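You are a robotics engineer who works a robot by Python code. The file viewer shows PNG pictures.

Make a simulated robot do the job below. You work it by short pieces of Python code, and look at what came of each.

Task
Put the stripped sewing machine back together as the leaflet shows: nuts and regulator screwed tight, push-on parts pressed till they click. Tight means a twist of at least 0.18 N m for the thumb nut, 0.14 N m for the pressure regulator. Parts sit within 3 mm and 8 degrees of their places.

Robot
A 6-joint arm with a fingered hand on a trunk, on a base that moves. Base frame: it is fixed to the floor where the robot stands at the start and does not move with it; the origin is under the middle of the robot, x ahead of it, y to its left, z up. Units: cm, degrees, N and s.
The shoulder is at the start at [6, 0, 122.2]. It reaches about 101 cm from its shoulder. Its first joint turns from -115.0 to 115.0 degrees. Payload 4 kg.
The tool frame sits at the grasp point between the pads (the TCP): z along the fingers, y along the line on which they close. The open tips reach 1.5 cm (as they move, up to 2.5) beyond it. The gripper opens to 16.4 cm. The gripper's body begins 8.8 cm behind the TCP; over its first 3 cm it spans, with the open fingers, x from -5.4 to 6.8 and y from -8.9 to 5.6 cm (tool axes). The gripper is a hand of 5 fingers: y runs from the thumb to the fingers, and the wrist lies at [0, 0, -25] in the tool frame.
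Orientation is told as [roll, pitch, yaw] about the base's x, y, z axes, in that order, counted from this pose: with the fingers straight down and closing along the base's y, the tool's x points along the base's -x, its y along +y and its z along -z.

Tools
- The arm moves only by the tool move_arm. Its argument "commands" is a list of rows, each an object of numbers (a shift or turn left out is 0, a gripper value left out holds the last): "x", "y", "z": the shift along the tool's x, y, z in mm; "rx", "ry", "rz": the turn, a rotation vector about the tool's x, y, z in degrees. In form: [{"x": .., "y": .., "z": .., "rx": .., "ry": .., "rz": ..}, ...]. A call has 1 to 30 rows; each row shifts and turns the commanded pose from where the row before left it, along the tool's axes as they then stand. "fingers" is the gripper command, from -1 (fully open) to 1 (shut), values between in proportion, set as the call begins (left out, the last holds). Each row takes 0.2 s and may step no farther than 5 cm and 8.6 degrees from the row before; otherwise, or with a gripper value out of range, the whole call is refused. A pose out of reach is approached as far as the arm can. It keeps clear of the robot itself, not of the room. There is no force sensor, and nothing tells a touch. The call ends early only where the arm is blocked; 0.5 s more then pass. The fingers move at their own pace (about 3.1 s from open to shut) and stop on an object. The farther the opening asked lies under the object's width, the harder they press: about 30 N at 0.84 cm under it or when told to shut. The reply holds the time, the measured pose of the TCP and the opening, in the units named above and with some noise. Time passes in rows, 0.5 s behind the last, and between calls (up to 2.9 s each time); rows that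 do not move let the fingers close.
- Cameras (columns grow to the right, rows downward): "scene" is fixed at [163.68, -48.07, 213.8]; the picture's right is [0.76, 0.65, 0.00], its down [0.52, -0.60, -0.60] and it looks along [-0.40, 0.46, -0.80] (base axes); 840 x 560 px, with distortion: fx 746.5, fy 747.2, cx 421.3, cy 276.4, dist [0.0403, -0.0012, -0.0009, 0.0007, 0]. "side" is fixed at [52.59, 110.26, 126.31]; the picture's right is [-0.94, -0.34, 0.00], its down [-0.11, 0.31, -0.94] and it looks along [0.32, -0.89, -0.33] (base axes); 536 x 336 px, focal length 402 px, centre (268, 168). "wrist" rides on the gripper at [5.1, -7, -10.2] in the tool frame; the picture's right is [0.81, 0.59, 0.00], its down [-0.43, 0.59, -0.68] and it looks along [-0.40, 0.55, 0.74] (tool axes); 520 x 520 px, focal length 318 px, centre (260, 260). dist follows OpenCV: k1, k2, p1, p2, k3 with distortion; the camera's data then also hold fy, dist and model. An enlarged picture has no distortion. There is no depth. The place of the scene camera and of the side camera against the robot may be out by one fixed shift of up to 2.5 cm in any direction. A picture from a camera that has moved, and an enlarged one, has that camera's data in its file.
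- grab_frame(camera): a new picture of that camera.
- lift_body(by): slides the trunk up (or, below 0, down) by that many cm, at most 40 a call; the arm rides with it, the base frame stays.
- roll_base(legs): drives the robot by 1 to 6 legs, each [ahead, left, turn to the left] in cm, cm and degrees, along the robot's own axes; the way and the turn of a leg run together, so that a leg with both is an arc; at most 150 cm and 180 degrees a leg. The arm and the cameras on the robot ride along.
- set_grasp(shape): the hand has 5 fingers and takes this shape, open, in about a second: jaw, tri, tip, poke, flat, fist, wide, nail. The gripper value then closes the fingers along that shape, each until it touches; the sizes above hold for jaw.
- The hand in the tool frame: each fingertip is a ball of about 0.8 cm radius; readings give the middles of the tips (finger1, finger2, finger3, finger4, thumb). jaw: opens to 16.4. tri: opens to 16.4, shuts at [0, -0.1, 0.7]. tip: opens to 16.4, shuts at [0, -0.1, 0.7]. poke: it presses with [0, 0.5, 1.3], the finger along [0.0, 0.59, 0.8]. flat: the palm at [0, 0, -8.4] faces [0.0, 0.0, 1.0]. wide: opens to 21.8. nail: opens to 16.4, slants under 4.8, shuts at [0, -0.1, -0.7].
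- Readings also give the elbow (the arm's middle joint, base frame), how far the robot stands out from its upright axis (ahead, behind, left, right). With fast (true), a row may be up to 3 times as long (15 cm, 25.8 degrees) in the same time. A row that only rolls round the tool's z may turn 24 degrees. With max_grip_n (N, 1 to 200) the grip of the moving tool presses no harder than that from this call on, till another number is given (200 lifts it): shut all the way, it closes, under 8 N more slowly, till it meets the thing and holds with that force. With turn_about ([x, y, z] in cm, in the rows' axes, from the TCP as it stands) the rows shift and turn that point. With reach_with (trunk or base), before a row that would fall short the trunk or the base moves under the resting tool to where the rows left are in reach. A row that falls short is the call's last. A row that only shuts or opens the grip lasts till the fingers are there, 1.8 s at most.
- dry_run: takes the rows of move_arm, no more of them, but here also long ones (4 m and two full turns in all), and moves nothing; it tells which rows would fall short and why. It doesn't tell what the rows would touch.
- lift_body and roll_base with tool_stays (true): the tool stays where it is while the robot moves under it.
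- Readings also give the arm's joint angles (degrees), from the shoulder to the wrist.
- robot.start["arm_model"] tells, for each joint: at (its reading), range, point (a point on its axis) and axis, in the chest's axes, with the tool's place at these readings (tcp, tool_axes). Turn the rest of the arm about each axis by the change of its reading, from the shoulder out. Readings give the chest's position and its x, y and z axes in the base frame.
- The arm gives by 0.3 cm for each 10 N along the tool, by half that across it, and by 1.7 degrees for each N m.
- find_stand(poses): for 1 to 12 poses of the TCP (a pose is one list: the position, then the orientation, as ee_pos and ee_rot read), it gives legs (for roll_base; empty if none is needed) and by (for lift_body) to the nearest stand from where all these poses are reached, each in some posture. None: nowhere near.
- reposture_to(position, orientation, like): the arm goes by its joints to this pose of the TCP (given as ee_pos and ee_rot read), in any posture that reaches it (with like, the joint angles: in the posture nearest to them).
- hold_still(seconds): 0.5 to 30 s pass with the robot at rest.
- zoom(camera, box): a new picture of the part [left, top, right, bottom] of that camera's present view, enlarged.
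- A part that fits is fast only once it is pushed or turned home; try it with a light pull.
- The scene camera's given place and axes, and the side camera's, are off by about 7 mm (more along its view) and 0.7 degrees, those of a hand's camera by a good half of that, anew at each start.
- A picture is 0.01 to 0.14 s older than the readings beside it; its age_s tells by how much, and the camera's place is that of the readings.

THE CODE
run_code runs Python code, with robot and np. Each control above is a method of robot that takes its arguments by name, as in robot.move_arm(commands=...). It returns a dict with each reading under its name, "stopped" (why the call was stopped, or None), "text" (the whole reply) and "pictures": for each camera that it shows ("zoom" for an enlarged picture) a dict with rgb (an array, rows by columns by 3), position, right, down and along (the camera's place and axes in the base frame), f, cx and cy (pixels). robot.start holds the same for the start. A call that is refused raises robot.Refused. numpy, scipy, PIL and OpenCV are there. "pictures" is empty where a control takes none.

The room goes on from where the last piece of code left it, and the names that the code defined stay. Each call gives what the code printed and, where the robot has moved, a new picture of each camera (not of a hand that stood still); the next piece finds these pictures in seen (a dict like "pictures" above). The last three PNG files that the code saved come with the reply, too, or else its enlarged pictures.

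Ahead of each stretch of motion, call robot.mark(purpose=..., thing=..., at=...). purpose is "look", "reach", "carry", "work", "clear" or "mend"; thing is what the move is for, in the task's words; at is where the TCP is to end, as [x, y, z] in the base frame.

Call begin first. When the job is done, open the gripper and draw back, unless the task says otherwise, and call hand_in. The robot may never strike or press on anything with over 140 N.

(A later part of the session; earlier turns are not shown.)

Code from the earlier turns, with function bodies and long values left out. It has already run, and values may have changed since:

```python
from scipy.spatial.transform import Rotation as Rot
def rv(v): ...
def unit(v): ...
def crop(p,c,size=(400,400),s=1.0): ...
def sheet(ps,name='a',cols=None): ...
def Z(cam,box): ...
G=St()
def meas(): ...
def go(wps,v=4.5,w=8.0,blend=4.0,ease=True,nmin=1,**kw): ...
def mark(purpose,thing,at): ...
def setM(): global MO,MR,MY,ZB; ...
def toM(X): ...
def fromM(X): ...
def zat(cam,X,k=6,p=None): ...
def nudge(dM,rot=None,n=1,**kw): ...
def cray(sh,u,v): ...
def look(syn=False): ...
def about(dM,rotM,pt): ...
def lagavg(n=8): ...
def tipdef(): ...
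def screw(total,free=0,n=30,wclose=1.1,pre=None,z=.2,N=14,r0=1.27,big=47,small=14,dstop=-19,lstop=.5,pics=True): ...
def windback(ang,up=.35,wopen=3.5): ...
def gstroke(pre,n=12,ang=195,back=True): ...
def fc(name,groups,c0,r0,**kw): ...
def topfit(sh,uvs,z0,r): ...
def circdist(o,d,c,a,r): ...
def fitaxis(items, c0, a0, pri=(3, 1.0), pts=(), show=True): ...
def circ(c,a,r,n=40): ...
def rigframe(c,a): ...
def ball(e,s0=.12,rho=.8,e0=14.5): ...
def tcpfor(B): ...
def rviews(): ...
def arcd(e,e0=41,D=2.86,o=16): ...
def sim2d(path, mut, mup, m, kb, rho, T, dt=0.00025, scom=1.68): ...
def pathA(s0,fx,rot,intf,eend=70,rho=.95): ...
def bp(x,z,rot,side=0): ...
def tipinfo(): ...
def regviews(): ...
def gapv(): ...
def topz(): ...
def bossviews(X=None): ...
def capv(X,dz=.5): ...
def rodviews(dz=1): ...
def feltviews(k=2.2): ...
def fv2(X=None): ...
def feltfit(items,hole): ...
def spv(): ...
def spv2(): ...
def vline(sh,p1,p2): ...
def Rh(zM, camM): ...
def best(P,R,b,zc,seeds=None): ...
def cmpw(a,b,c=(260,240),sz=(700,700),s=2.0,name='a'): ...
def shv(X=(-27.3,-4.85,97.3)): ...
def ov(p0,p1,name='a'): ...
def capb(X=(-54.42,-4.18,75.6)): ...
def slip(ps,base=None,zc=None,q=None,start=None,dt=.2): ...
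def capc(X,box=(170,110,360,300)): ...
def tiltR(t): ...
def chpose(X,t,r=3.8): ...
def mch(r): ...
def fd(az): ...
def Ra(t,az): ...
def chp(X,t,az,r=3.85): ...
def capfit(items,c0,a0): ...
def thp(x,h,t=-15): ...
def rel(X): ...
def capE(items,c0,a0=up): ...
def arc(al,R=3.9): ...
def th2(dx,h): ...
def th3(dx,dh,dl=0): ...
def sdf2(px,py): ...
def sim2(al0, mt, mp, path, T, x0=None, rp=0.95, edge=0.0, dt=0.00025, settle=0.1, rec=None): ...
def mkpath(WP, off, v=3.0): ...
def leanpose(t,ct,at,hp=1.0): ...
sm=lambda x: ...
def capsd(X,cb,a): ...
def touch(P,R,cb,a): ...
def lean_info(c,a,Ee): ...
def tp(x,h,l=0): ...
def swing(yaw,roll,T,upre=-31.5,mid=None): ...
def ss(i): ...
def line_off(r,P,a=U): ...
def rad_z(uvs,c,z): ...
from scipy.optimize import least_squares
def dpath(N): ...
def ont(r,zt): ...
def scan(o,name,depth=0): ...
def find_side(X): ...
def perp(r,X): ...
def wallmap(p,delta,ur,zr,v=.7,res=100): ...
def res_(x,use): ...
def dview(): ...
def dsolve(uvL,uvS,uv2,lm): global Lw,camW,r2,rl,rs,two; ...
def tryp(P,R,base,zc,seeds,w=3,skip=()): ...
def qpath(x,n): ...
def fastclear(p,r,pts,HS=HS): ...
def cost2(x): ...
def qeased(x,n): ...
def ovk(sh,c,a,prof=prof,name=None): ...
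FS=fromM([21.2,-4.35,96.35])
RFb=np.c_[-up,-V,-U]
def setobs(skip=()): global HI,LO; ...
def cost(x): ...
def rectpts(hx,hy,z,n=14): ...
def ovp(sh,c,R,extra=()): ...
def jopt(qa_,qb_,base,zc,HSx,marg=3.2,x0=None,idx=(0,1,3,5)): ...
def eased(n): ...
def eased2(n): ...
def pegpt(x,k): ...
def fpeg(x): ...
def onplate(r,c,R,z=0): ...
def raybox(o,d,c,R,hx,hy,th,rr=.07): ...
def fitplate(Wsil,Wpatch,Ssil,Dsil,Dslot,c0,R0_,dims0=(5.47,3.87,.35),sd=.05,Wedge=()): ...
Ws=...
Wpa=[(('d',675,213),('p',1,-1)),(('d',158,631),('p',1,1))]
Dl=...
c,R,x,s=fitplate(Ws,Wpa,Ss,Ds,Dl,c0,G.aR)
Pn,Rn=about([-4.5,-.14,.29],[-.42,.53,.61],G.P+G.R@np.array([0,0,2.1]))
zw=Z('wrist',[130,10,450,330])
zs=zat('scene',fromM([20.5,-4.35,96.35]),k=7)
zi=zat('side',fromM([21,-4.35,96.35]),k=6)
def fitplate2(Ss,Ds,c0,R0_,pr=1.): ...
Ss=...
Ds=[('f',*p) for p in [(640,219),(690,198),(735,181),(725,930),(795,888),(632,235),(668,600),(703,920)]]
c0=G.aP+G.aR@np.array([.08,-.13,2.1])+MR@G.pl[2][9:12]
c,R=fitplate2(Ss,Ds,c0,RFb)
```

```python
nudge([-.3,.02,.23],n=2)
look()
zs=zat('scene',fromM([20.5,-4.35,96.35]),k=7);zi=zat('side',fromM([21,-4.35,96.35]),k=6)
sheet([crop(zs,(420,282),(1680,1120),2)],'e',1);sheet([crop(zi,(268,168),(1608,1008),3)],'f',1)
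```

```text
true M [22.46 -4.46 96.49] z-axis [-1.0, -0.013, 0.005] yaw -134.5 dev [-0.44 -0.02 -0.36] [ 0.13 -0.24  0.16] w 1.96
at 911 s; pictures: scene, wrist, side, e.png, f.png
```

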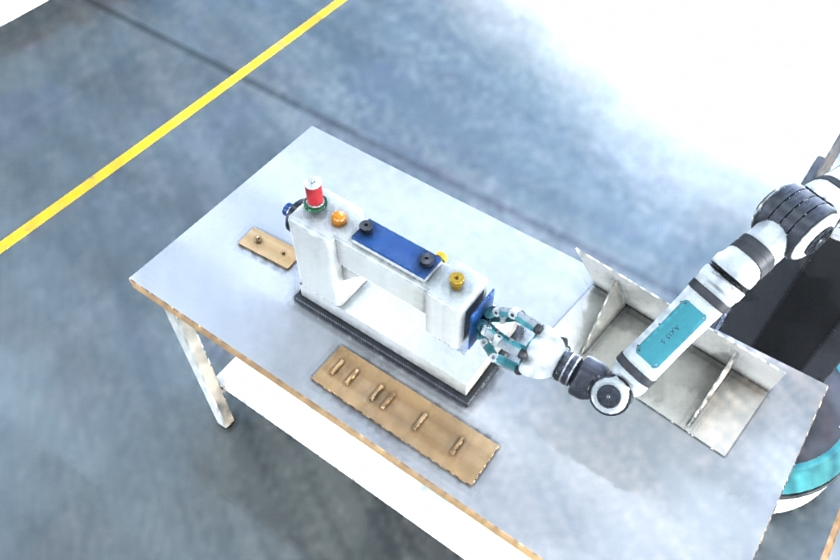

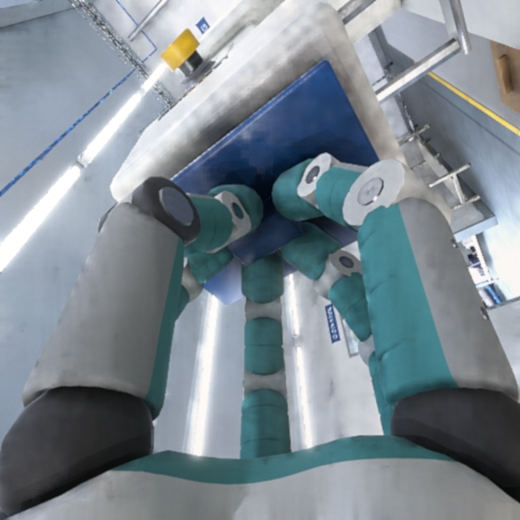

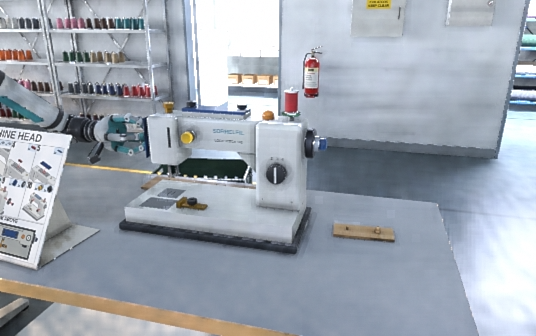

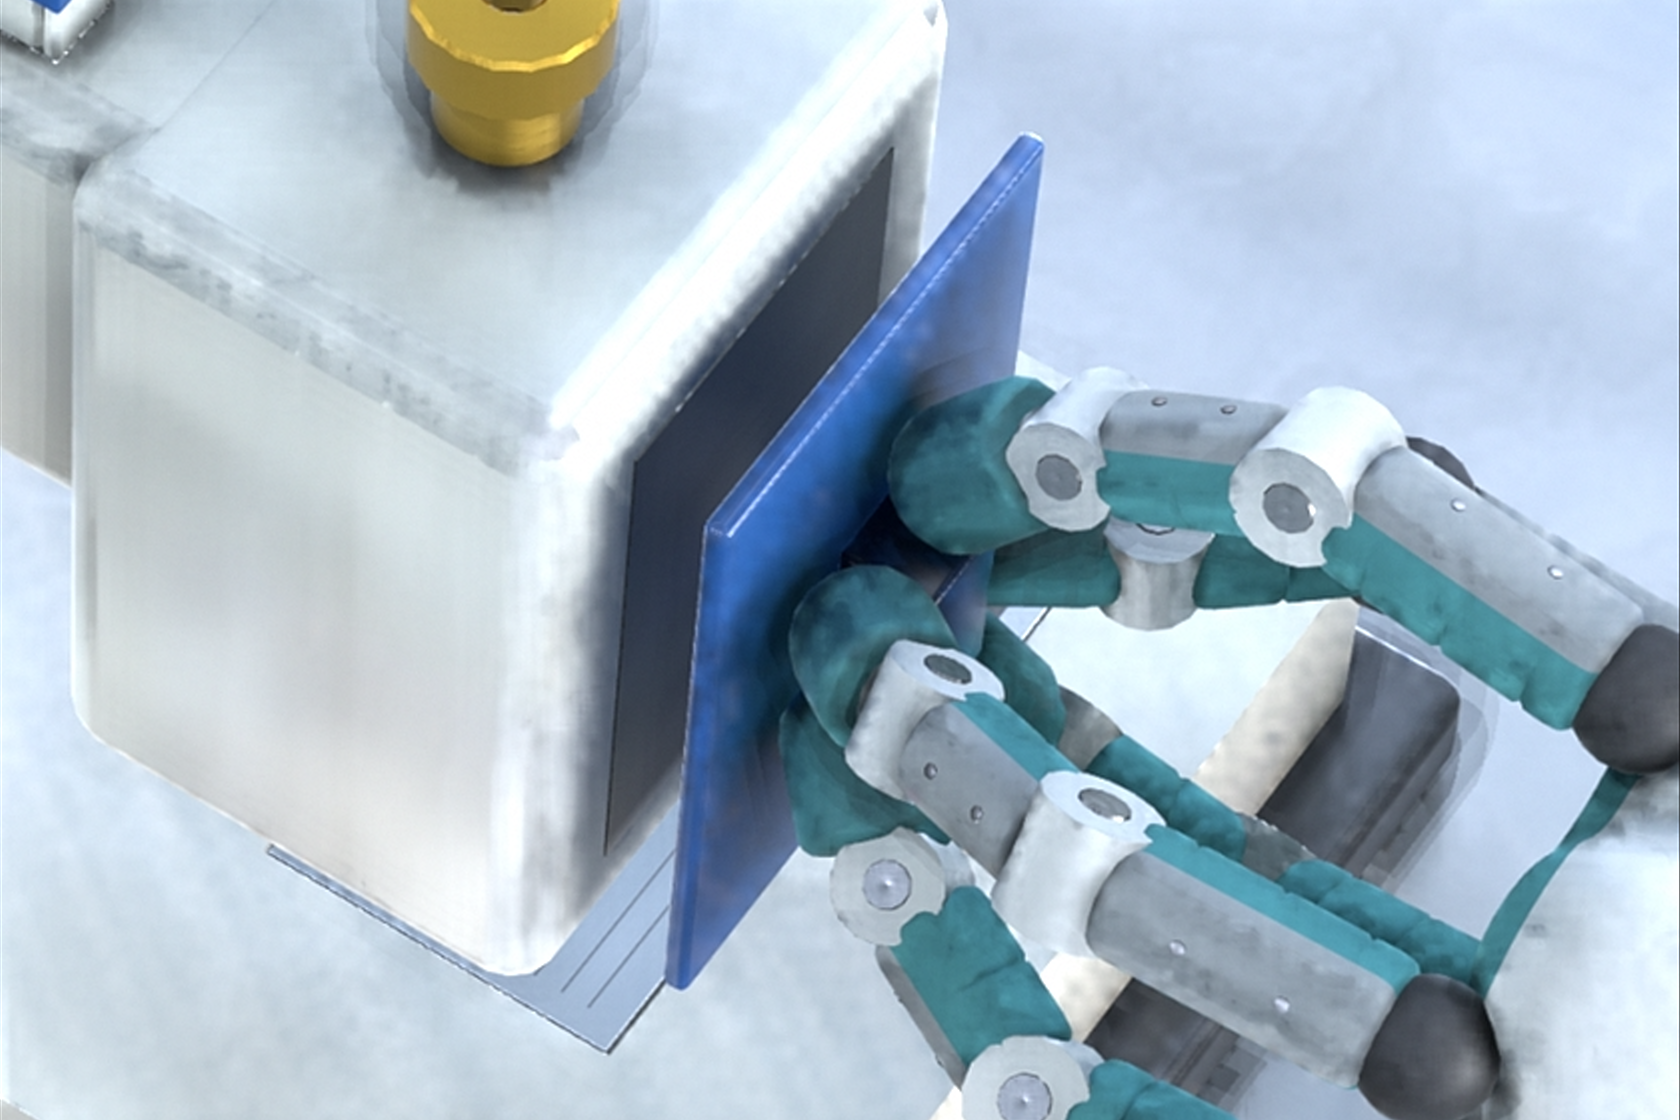

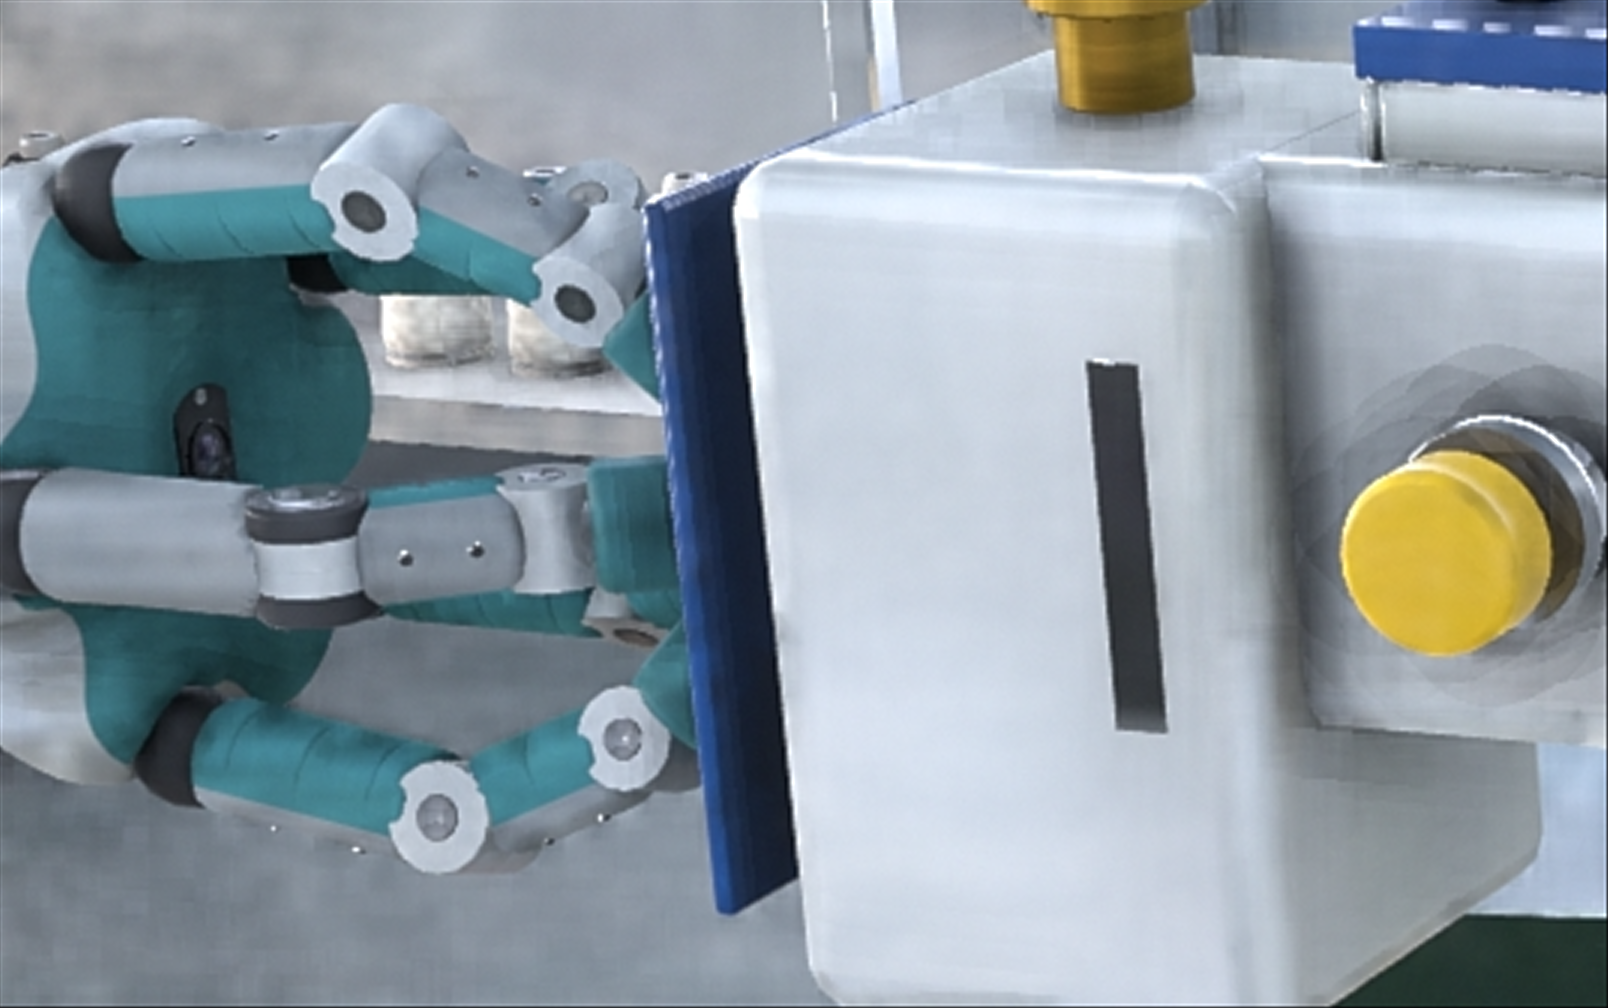

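```python
Ss=[('e',*p) for p in [(707,522),(866,322),(1023,134),(1043,149),(1016,372),(689,983),(798,848),(704,541),(685,752),(665,972)]]
Ds=[('f',*p) for p in [(652,201),(704,179),(748,161),(905,102),(737,912),(795,877),(644,217),(680,582),(715,902)]]
c,R=fitplate2(Ss,Ds,c,RFb)
e=toM(c)-G.xpeg[:3]
if abs(e[1])<.09 and abs(e[2])<.09:
    mark('work','face plate',FS)
    nudge([-1.0,-e[1]*.7,-e[2]*.7],n=5)
    look()
    zs=zat('scene',fromM([20.5,-4.35,96.35]),k=7);zi=zat('side',fromM([21,-4.35,96.35]),k=6);zw2=Z('wrist',[130,10,450,330])
    sheet([crop(zs,(420,282),(1680,1120),2)],'e',1);sheet([crop(zi,(268,168),(1608,1008),3)],'f',1);cmpw(zw,zw2,c=(260,260),sz=(900,900),s=1.75,name='d')
```

```text
plate M [20.49 -4.37 96.36] +- [0.01 0.02 0.01] minus peg [ 1.49 -0.04  0.06] rot [-0.09  0.01 -0.02] maxres 1.1
  true M [21.47 -4.41 96.48] z-axis [-1.0, -0.015, 0.006] yaw -131.6 dev [-0.43  0.01 -0.33] [ 0.05 -0.19  0.22] w 1.96
at 913 s; pictures: scene, wrist, side, e.png, f.png, d.png
```

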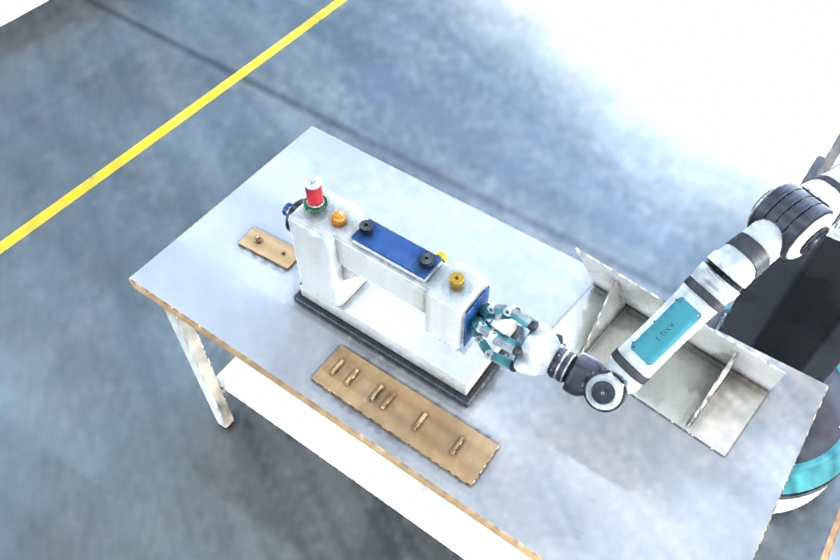

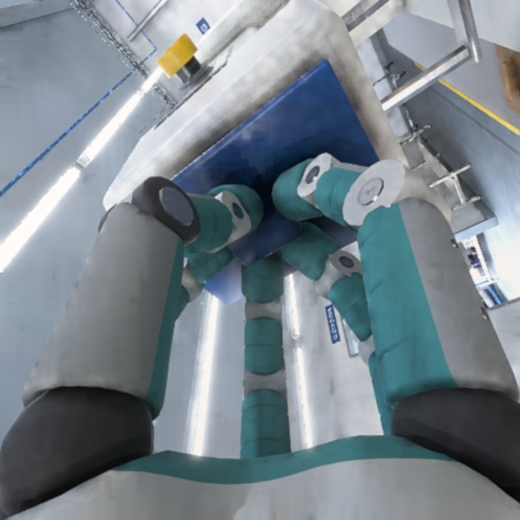

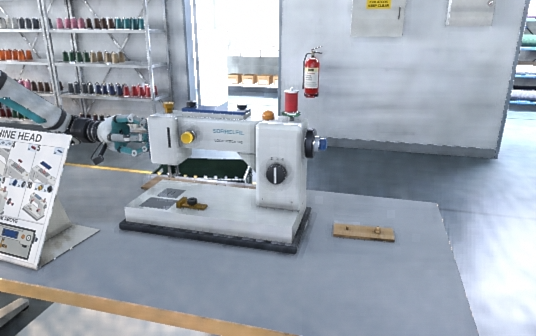

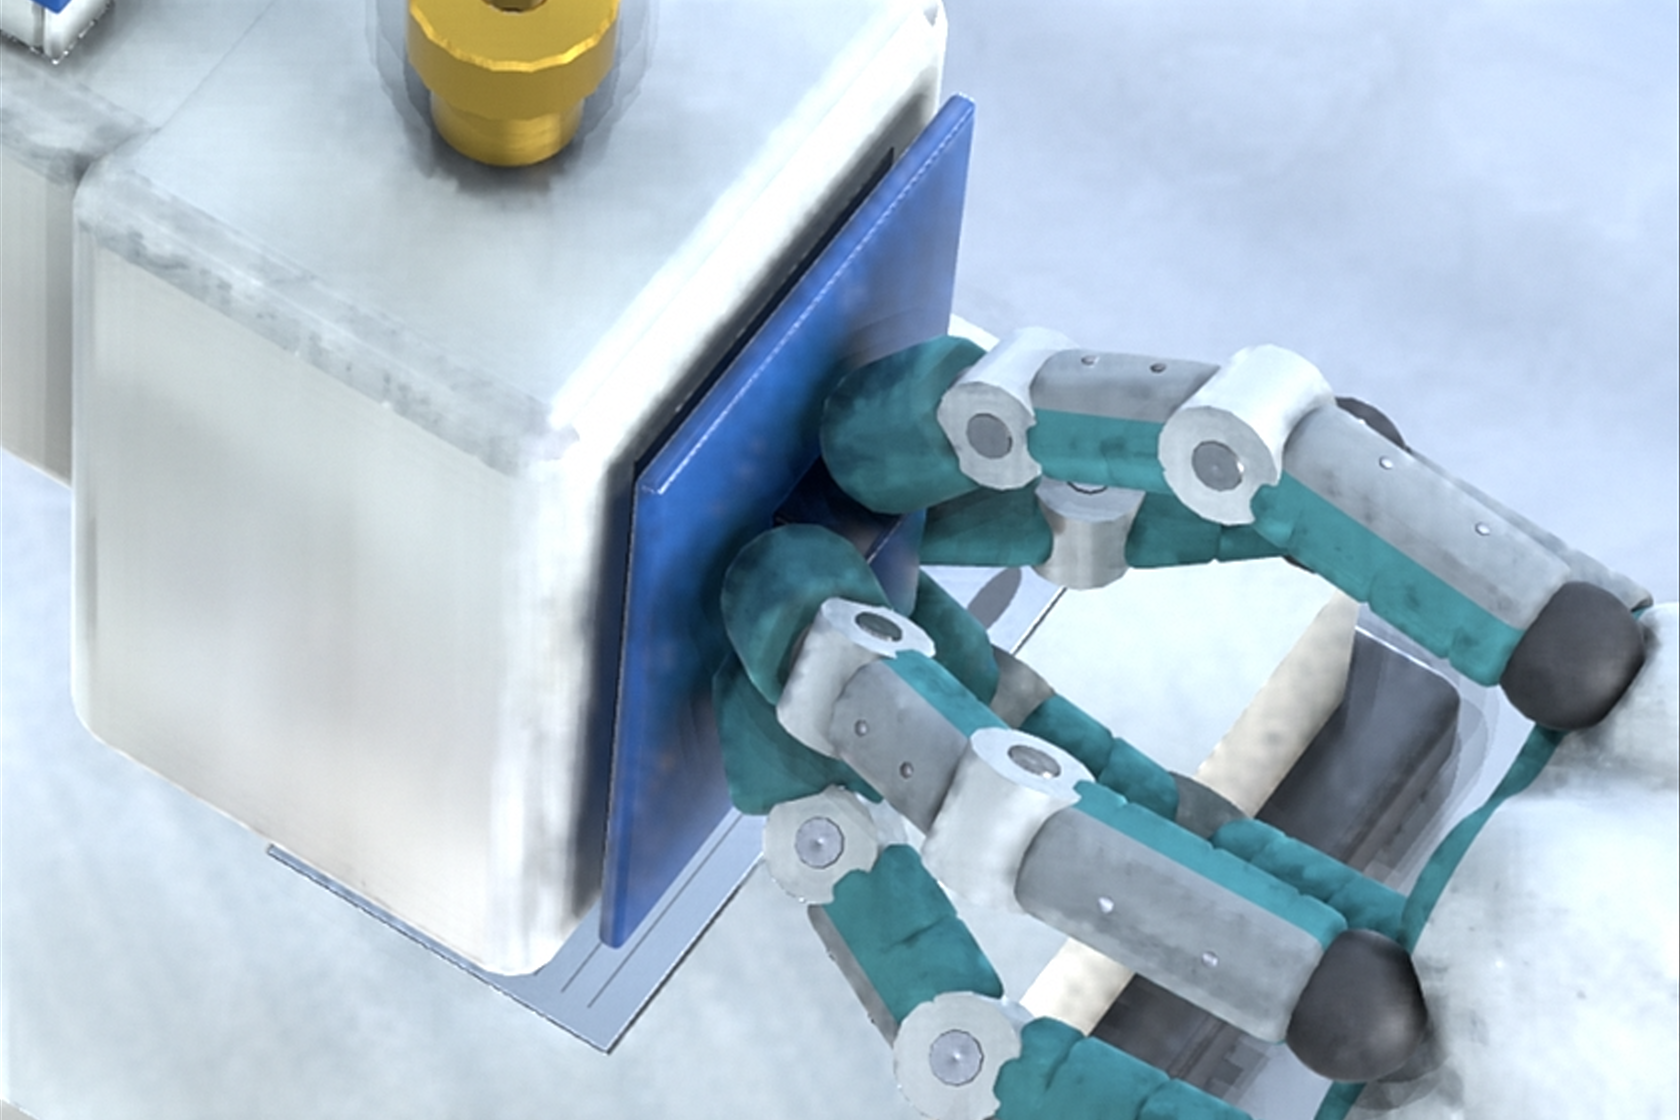

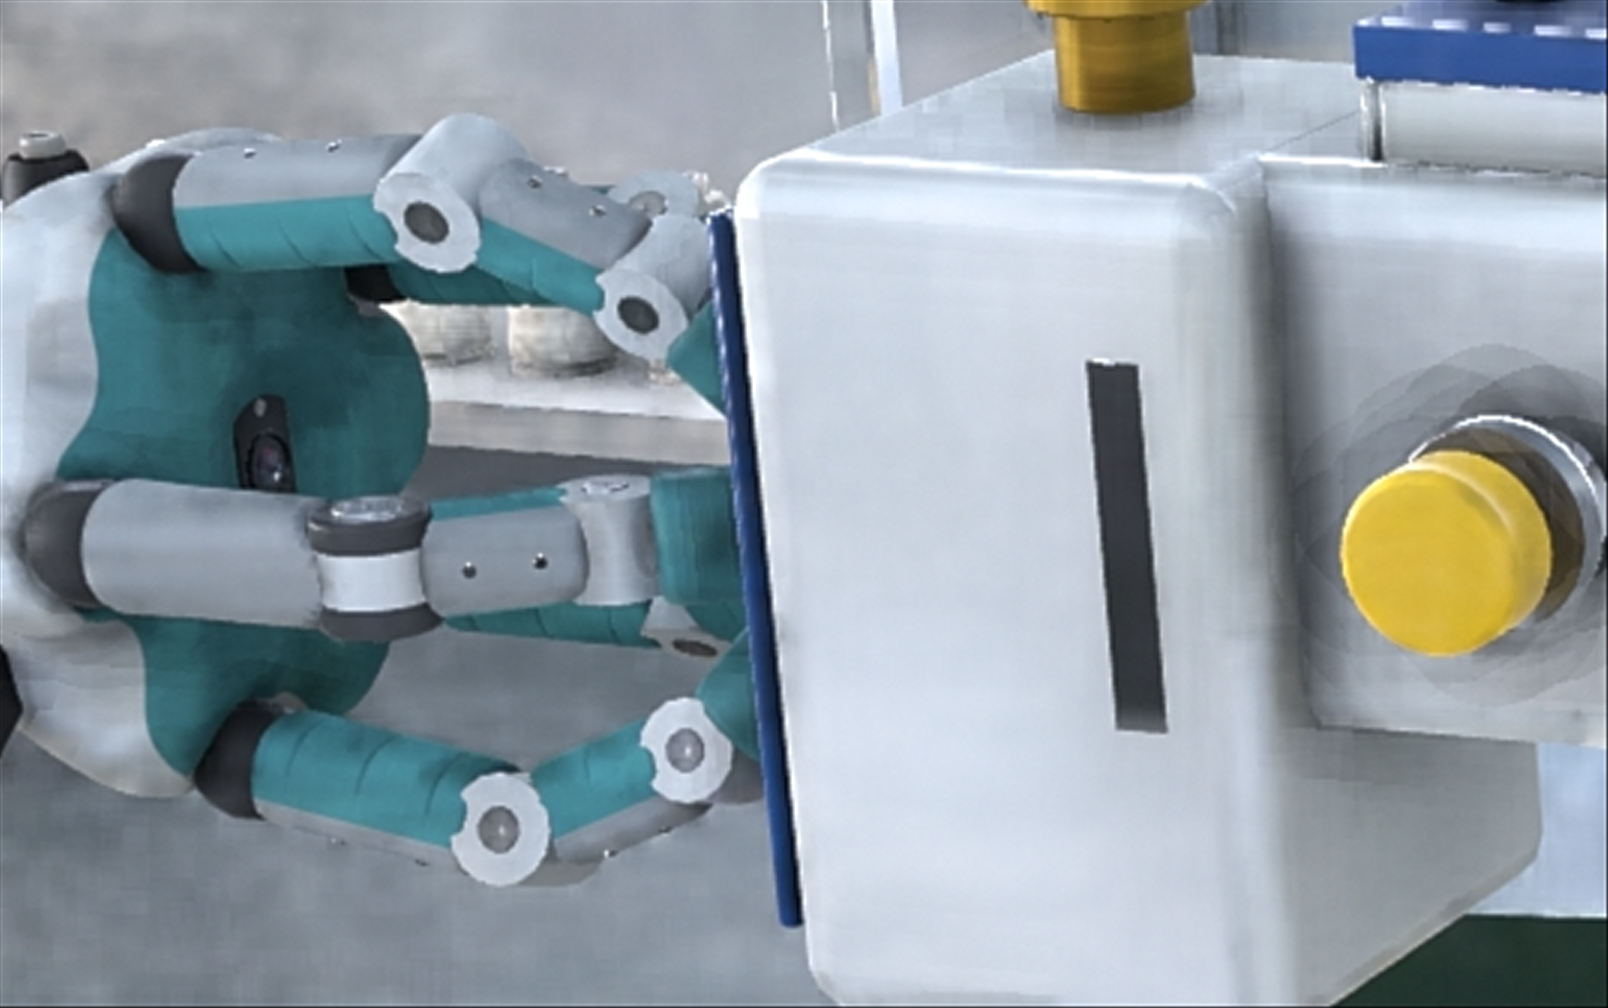

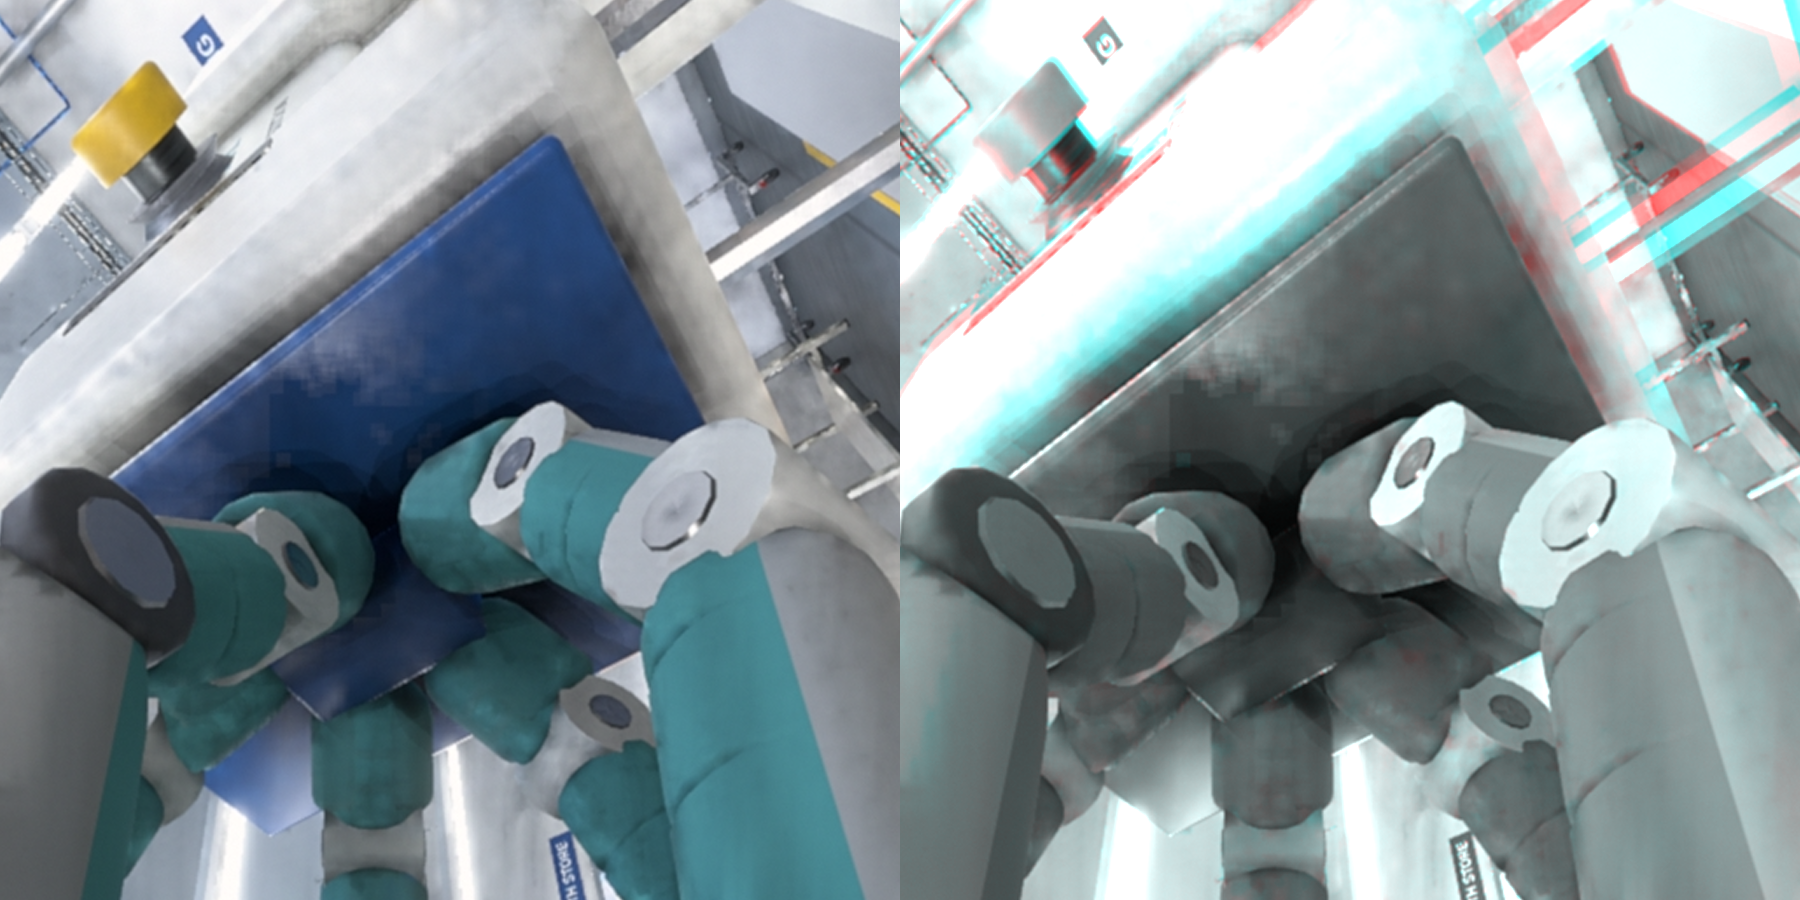

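```python
nudge([-.9,0,0],n=4,max_grip_n=25);look()
nudge([-.5,0,0],n=3);look()
print(G.r['ee_pos'],toM(meas()[0])-toM(G.P))
zs=zat('scene',fromM([20.5,-4.35,96.35]),k=7);zw3=Z('wrist',[130,10,450,330])
sheet([crop(zs,(420,282),(1680,1120),2)],'e',1);cmpw(zw2,zw3,c=(260,260),sz=(900,900),s=1.75,name='d')
```

```text
true M [21.08 -4.43 96.48] z-axis [-1.0, -0.013, 0.007] yaw -149.4 dev [ 0.08 -0.02 -0.32] [ 0.18 -0.11  0.13] w 2.06
  true M [20.81 -4.46 96.58] z-axis [-1.0, -0.013, 0.007] yaw -147.4 dev [ 0.31 -0.04 -0.22] [ 0.16 -0.12  0.15] w 2.09
[120.58, 19.2, 96.6] [ 0.5  -0.12 -0.21]
at 915 s; pictures: scene, wrist, side, e.png, d.png
```

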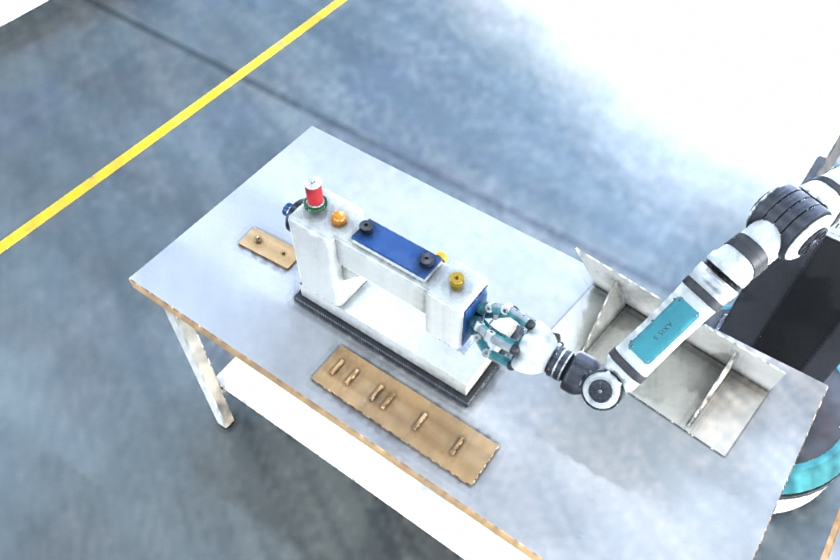

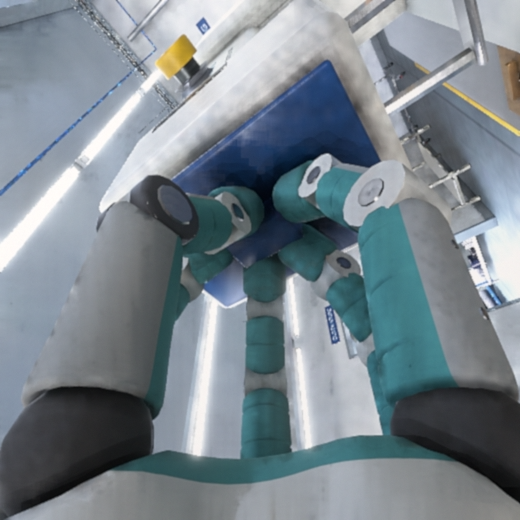

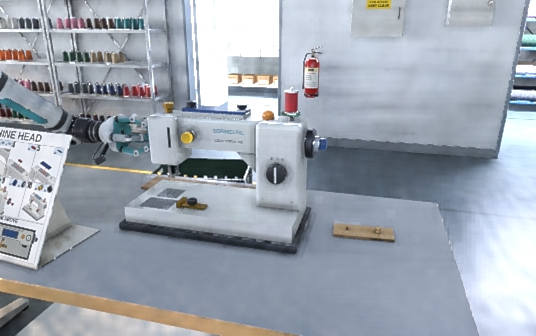

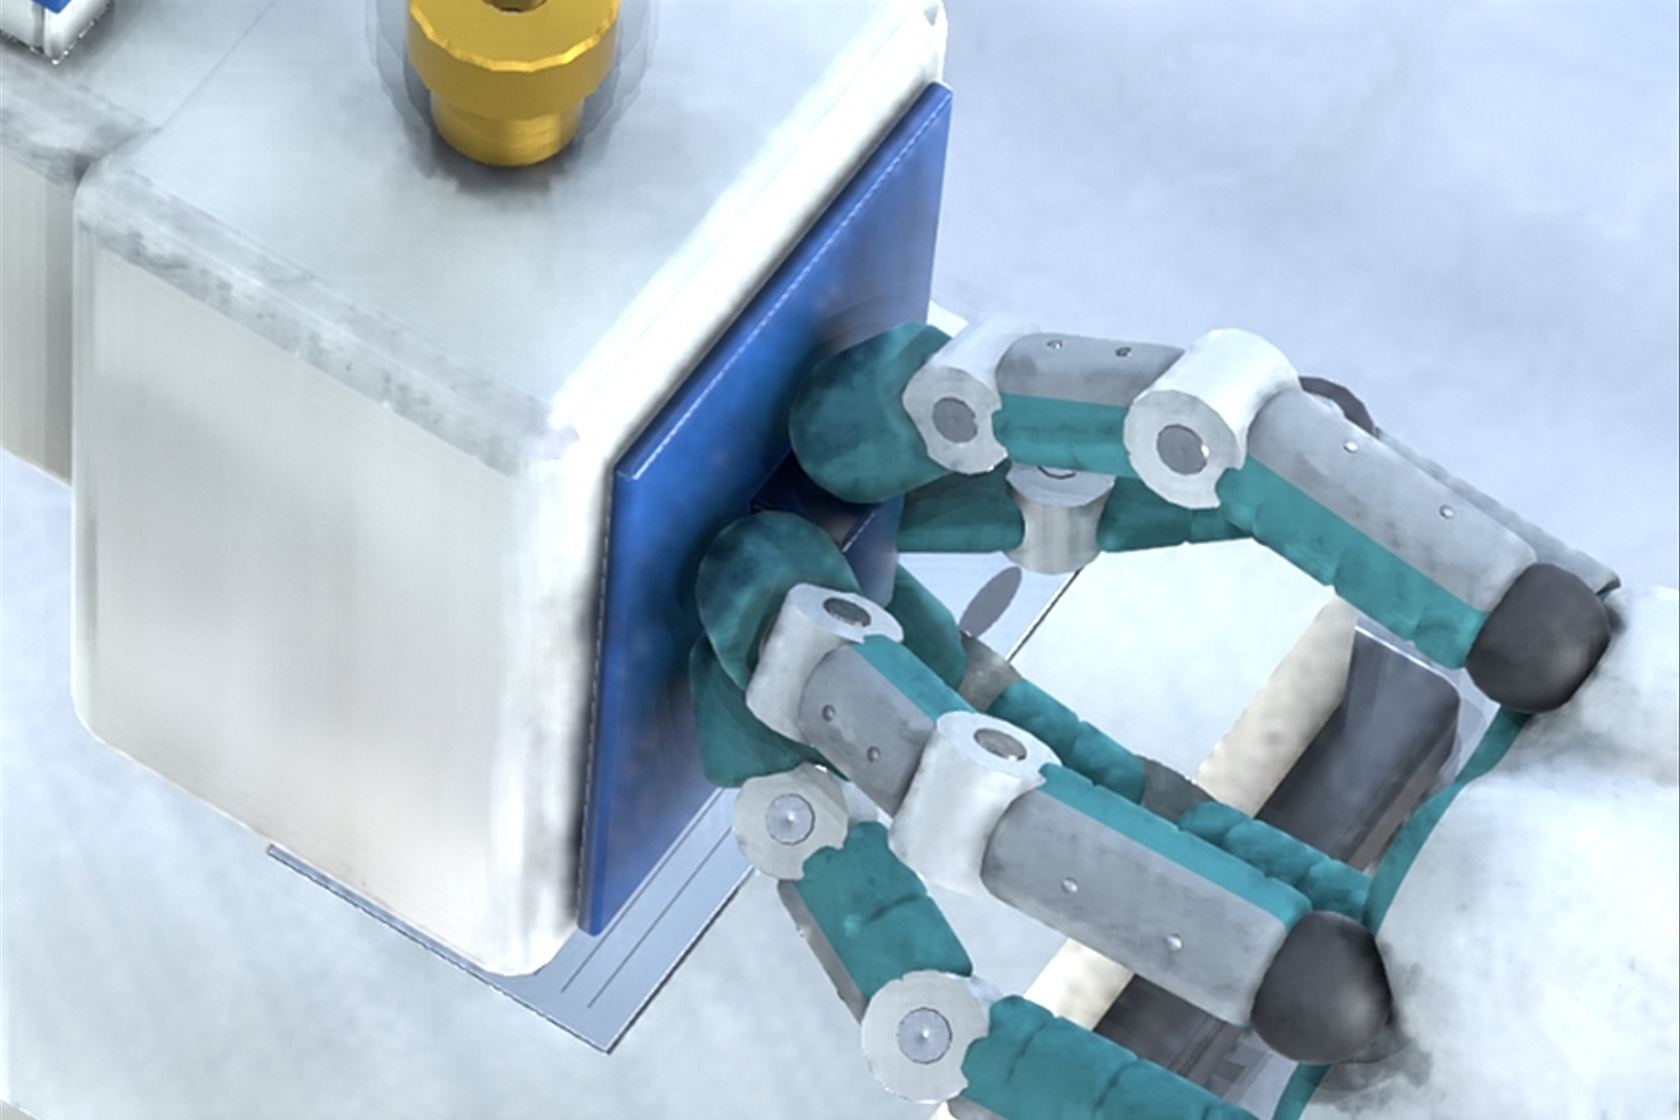

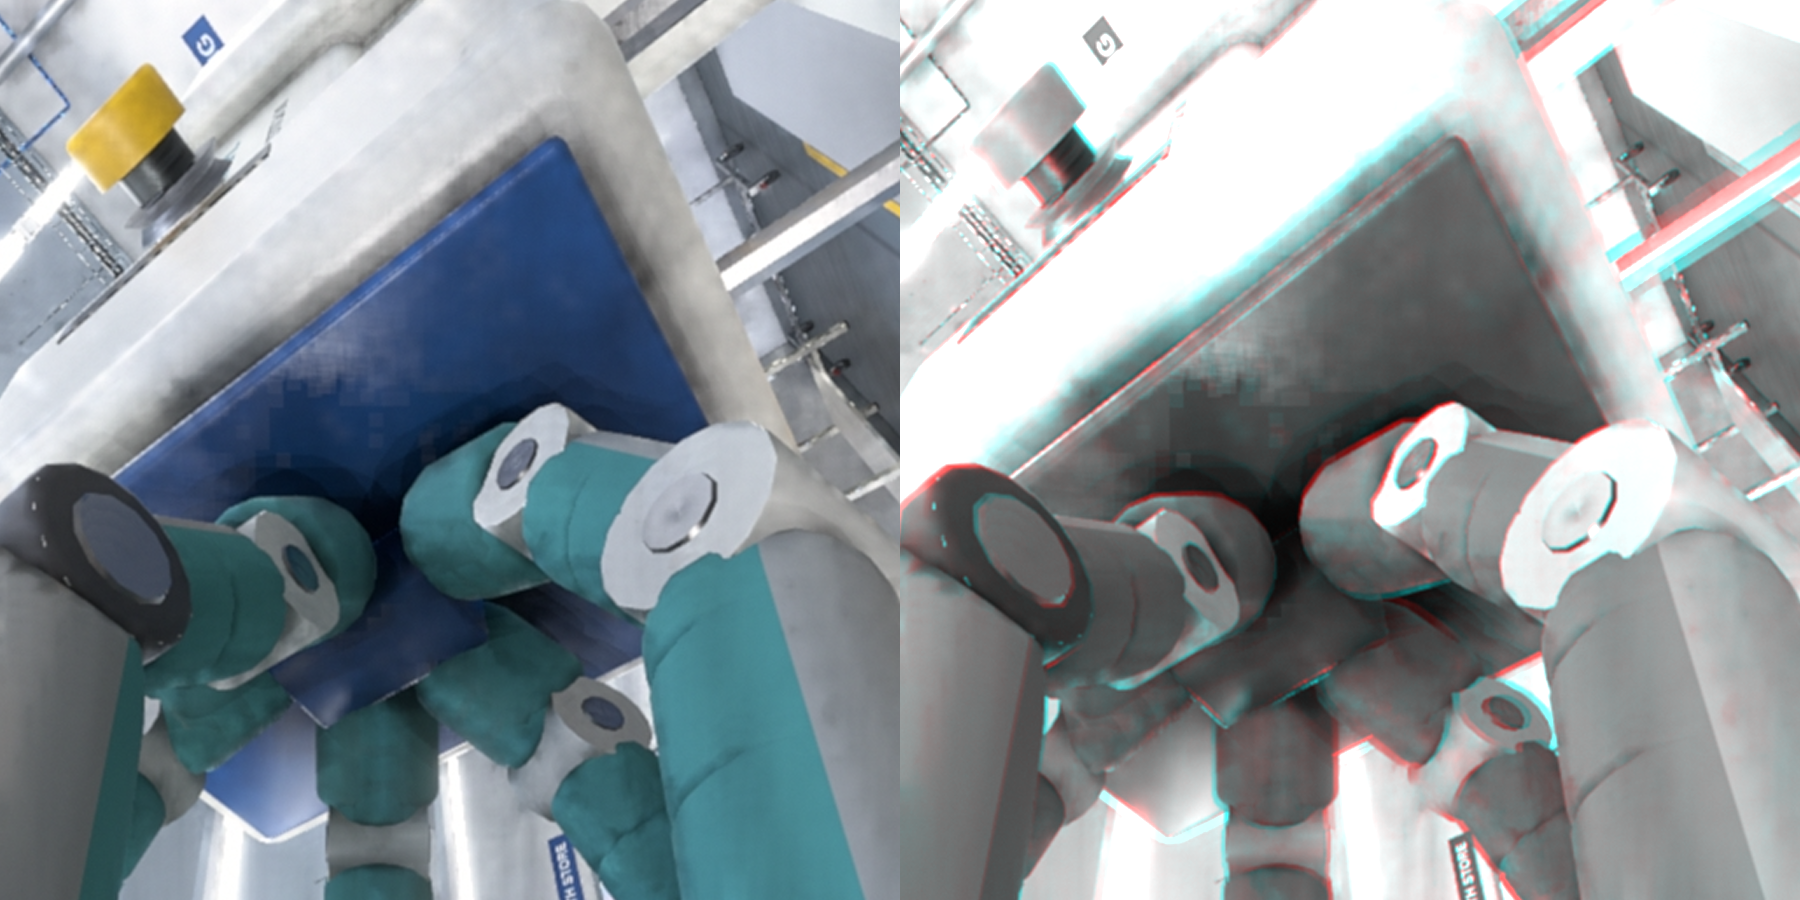

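```python
def fitplate3(Ss,pr=.05):
    rS=[cray(*a) for a in Ss];dm=G.pl[2][6:9];c0=fromM(G.xpeg[:3])
    def F(x):
        c=c0+MR@x[:3];R=rv(x[3:6])@RFb
        return np.r_[[raybox(o,d,c,R,*dm)/.02 for o,d in rS],x[1:3]/pr,x[3:6]/1.]
    s=least_squares(F,np.r_[.1,0,0,0,0,0],loss='soft_l1',f_scale=2,max_nfev=25);print('gap,dv,dz',s.x[:3].round(2),'rot',(s.x[3:]@MR).round(1),np.abs(s.fun).max().round(1))
fitplate3([('e',*p) for p in [(613,467),(775,277),(935,83),(952,97),(927,320),(598,933),(705,805),(611,485),(595,700),(580,922)]])
zsA=zs
nudge([-.2,0,0],n=2);look();print(toM(meas()[0])-toM(G.P))
zsB=zat('scene',fromM([20.5,-4.35,96.35]),k=7)
A=crop(zsA,(420,282),(900,1000),1.9);B=crop(zsB,(420,282),(900,1000),1.9);D=dict(B);D['rgb']=np.dstack([A['rgb'].mean(2),B['rgb'].mean(2),B['rgb'].mean(2)]).astype(np.uint8);sheet([B,D],'e',2)
```

```text
gap,dv,dz [0.05 0.01 0.  ] rot [ 0.5  0.1 -0. ] 1.9
  true M [20.77 -4.47 96.58] z-axis [-1.0, -0.013, 0.008] yaw -151.7 dev [ 0.47 -0.05 -0.22] [ 0.19 -0.1   0.15] w 2.13
[ 0.69 -0.   -0.19]
at 916 s; pictures: scene, wrist, side, e.png
```

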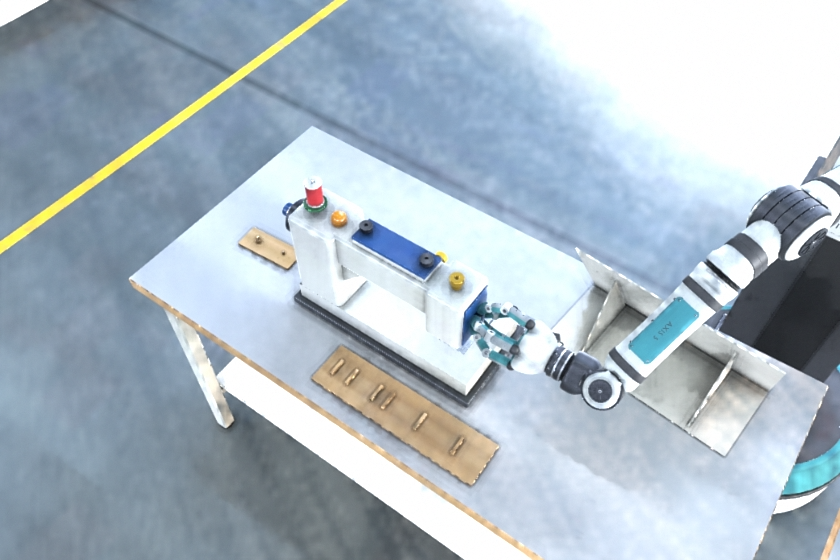

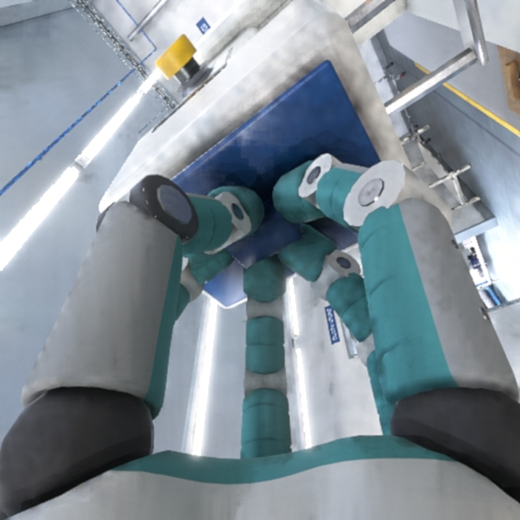

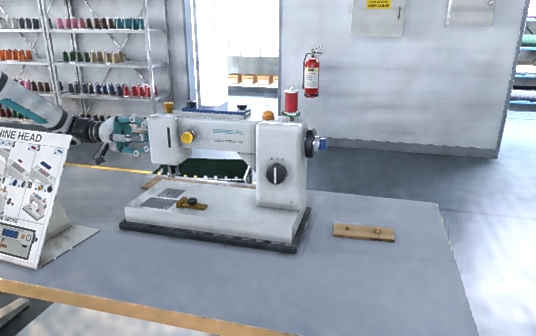

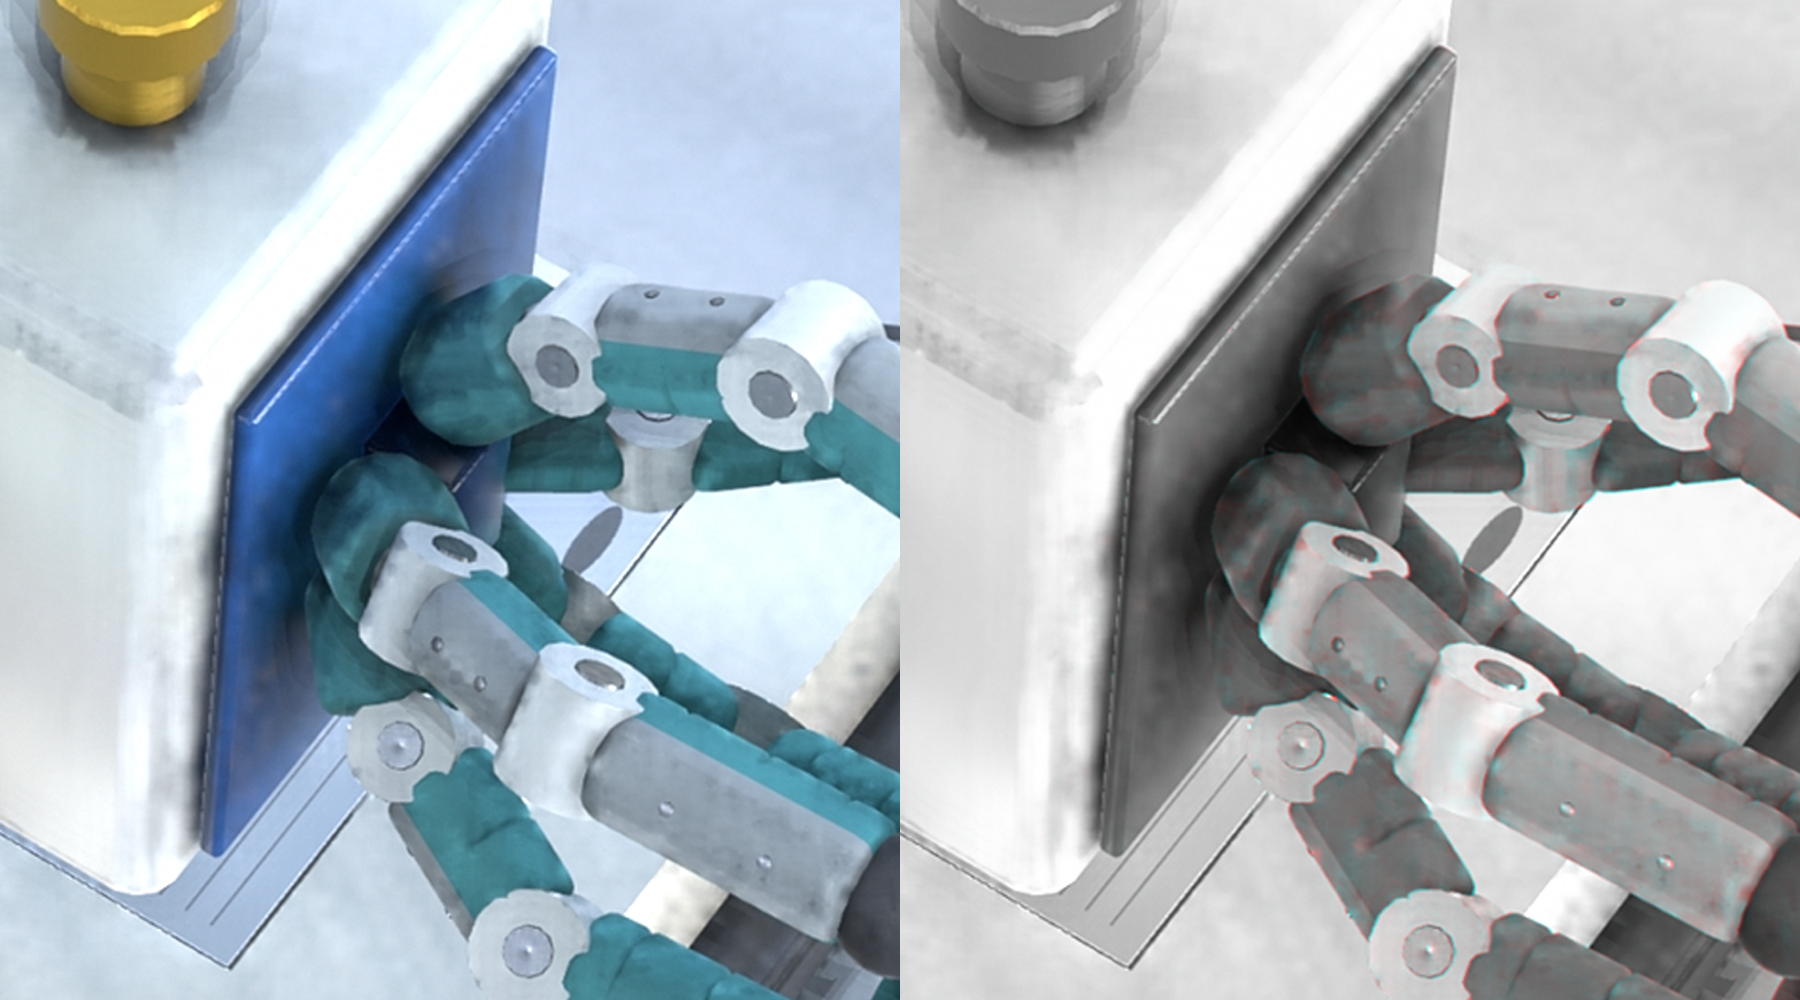

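```python
nudge([1.5,0,0],n=5,max_grip_n=6);look();print(toM(meas()[0])-toM(G.P))
zsC=zat('scene',fromM([20.5,-4.35,96.35]),k=7)
A=crop(zsB,(420,282),(900,1000),1.9);B=crop(zsC,(420,282),(900,1000),1.9);D=dict(B);D['rgb']=np.dstack([A['rgb'].mean(2),B['rgb'].mean(2),B['rgb'].mean(2)]).astype(np.uint8);sheet([B,D],'e',2)
```

```text
true M [21.01 -4.39 96.53] z-axis [-1.0, -0.012, 0.002] yaw -110.7 dev [-0.79  0.03 -0.28] [ 0.1  -0.41  0.06] w 2.03
[-0.61  0.15 -0.22]
at 917 s; pictures: scene, wrist, side, e.png
```

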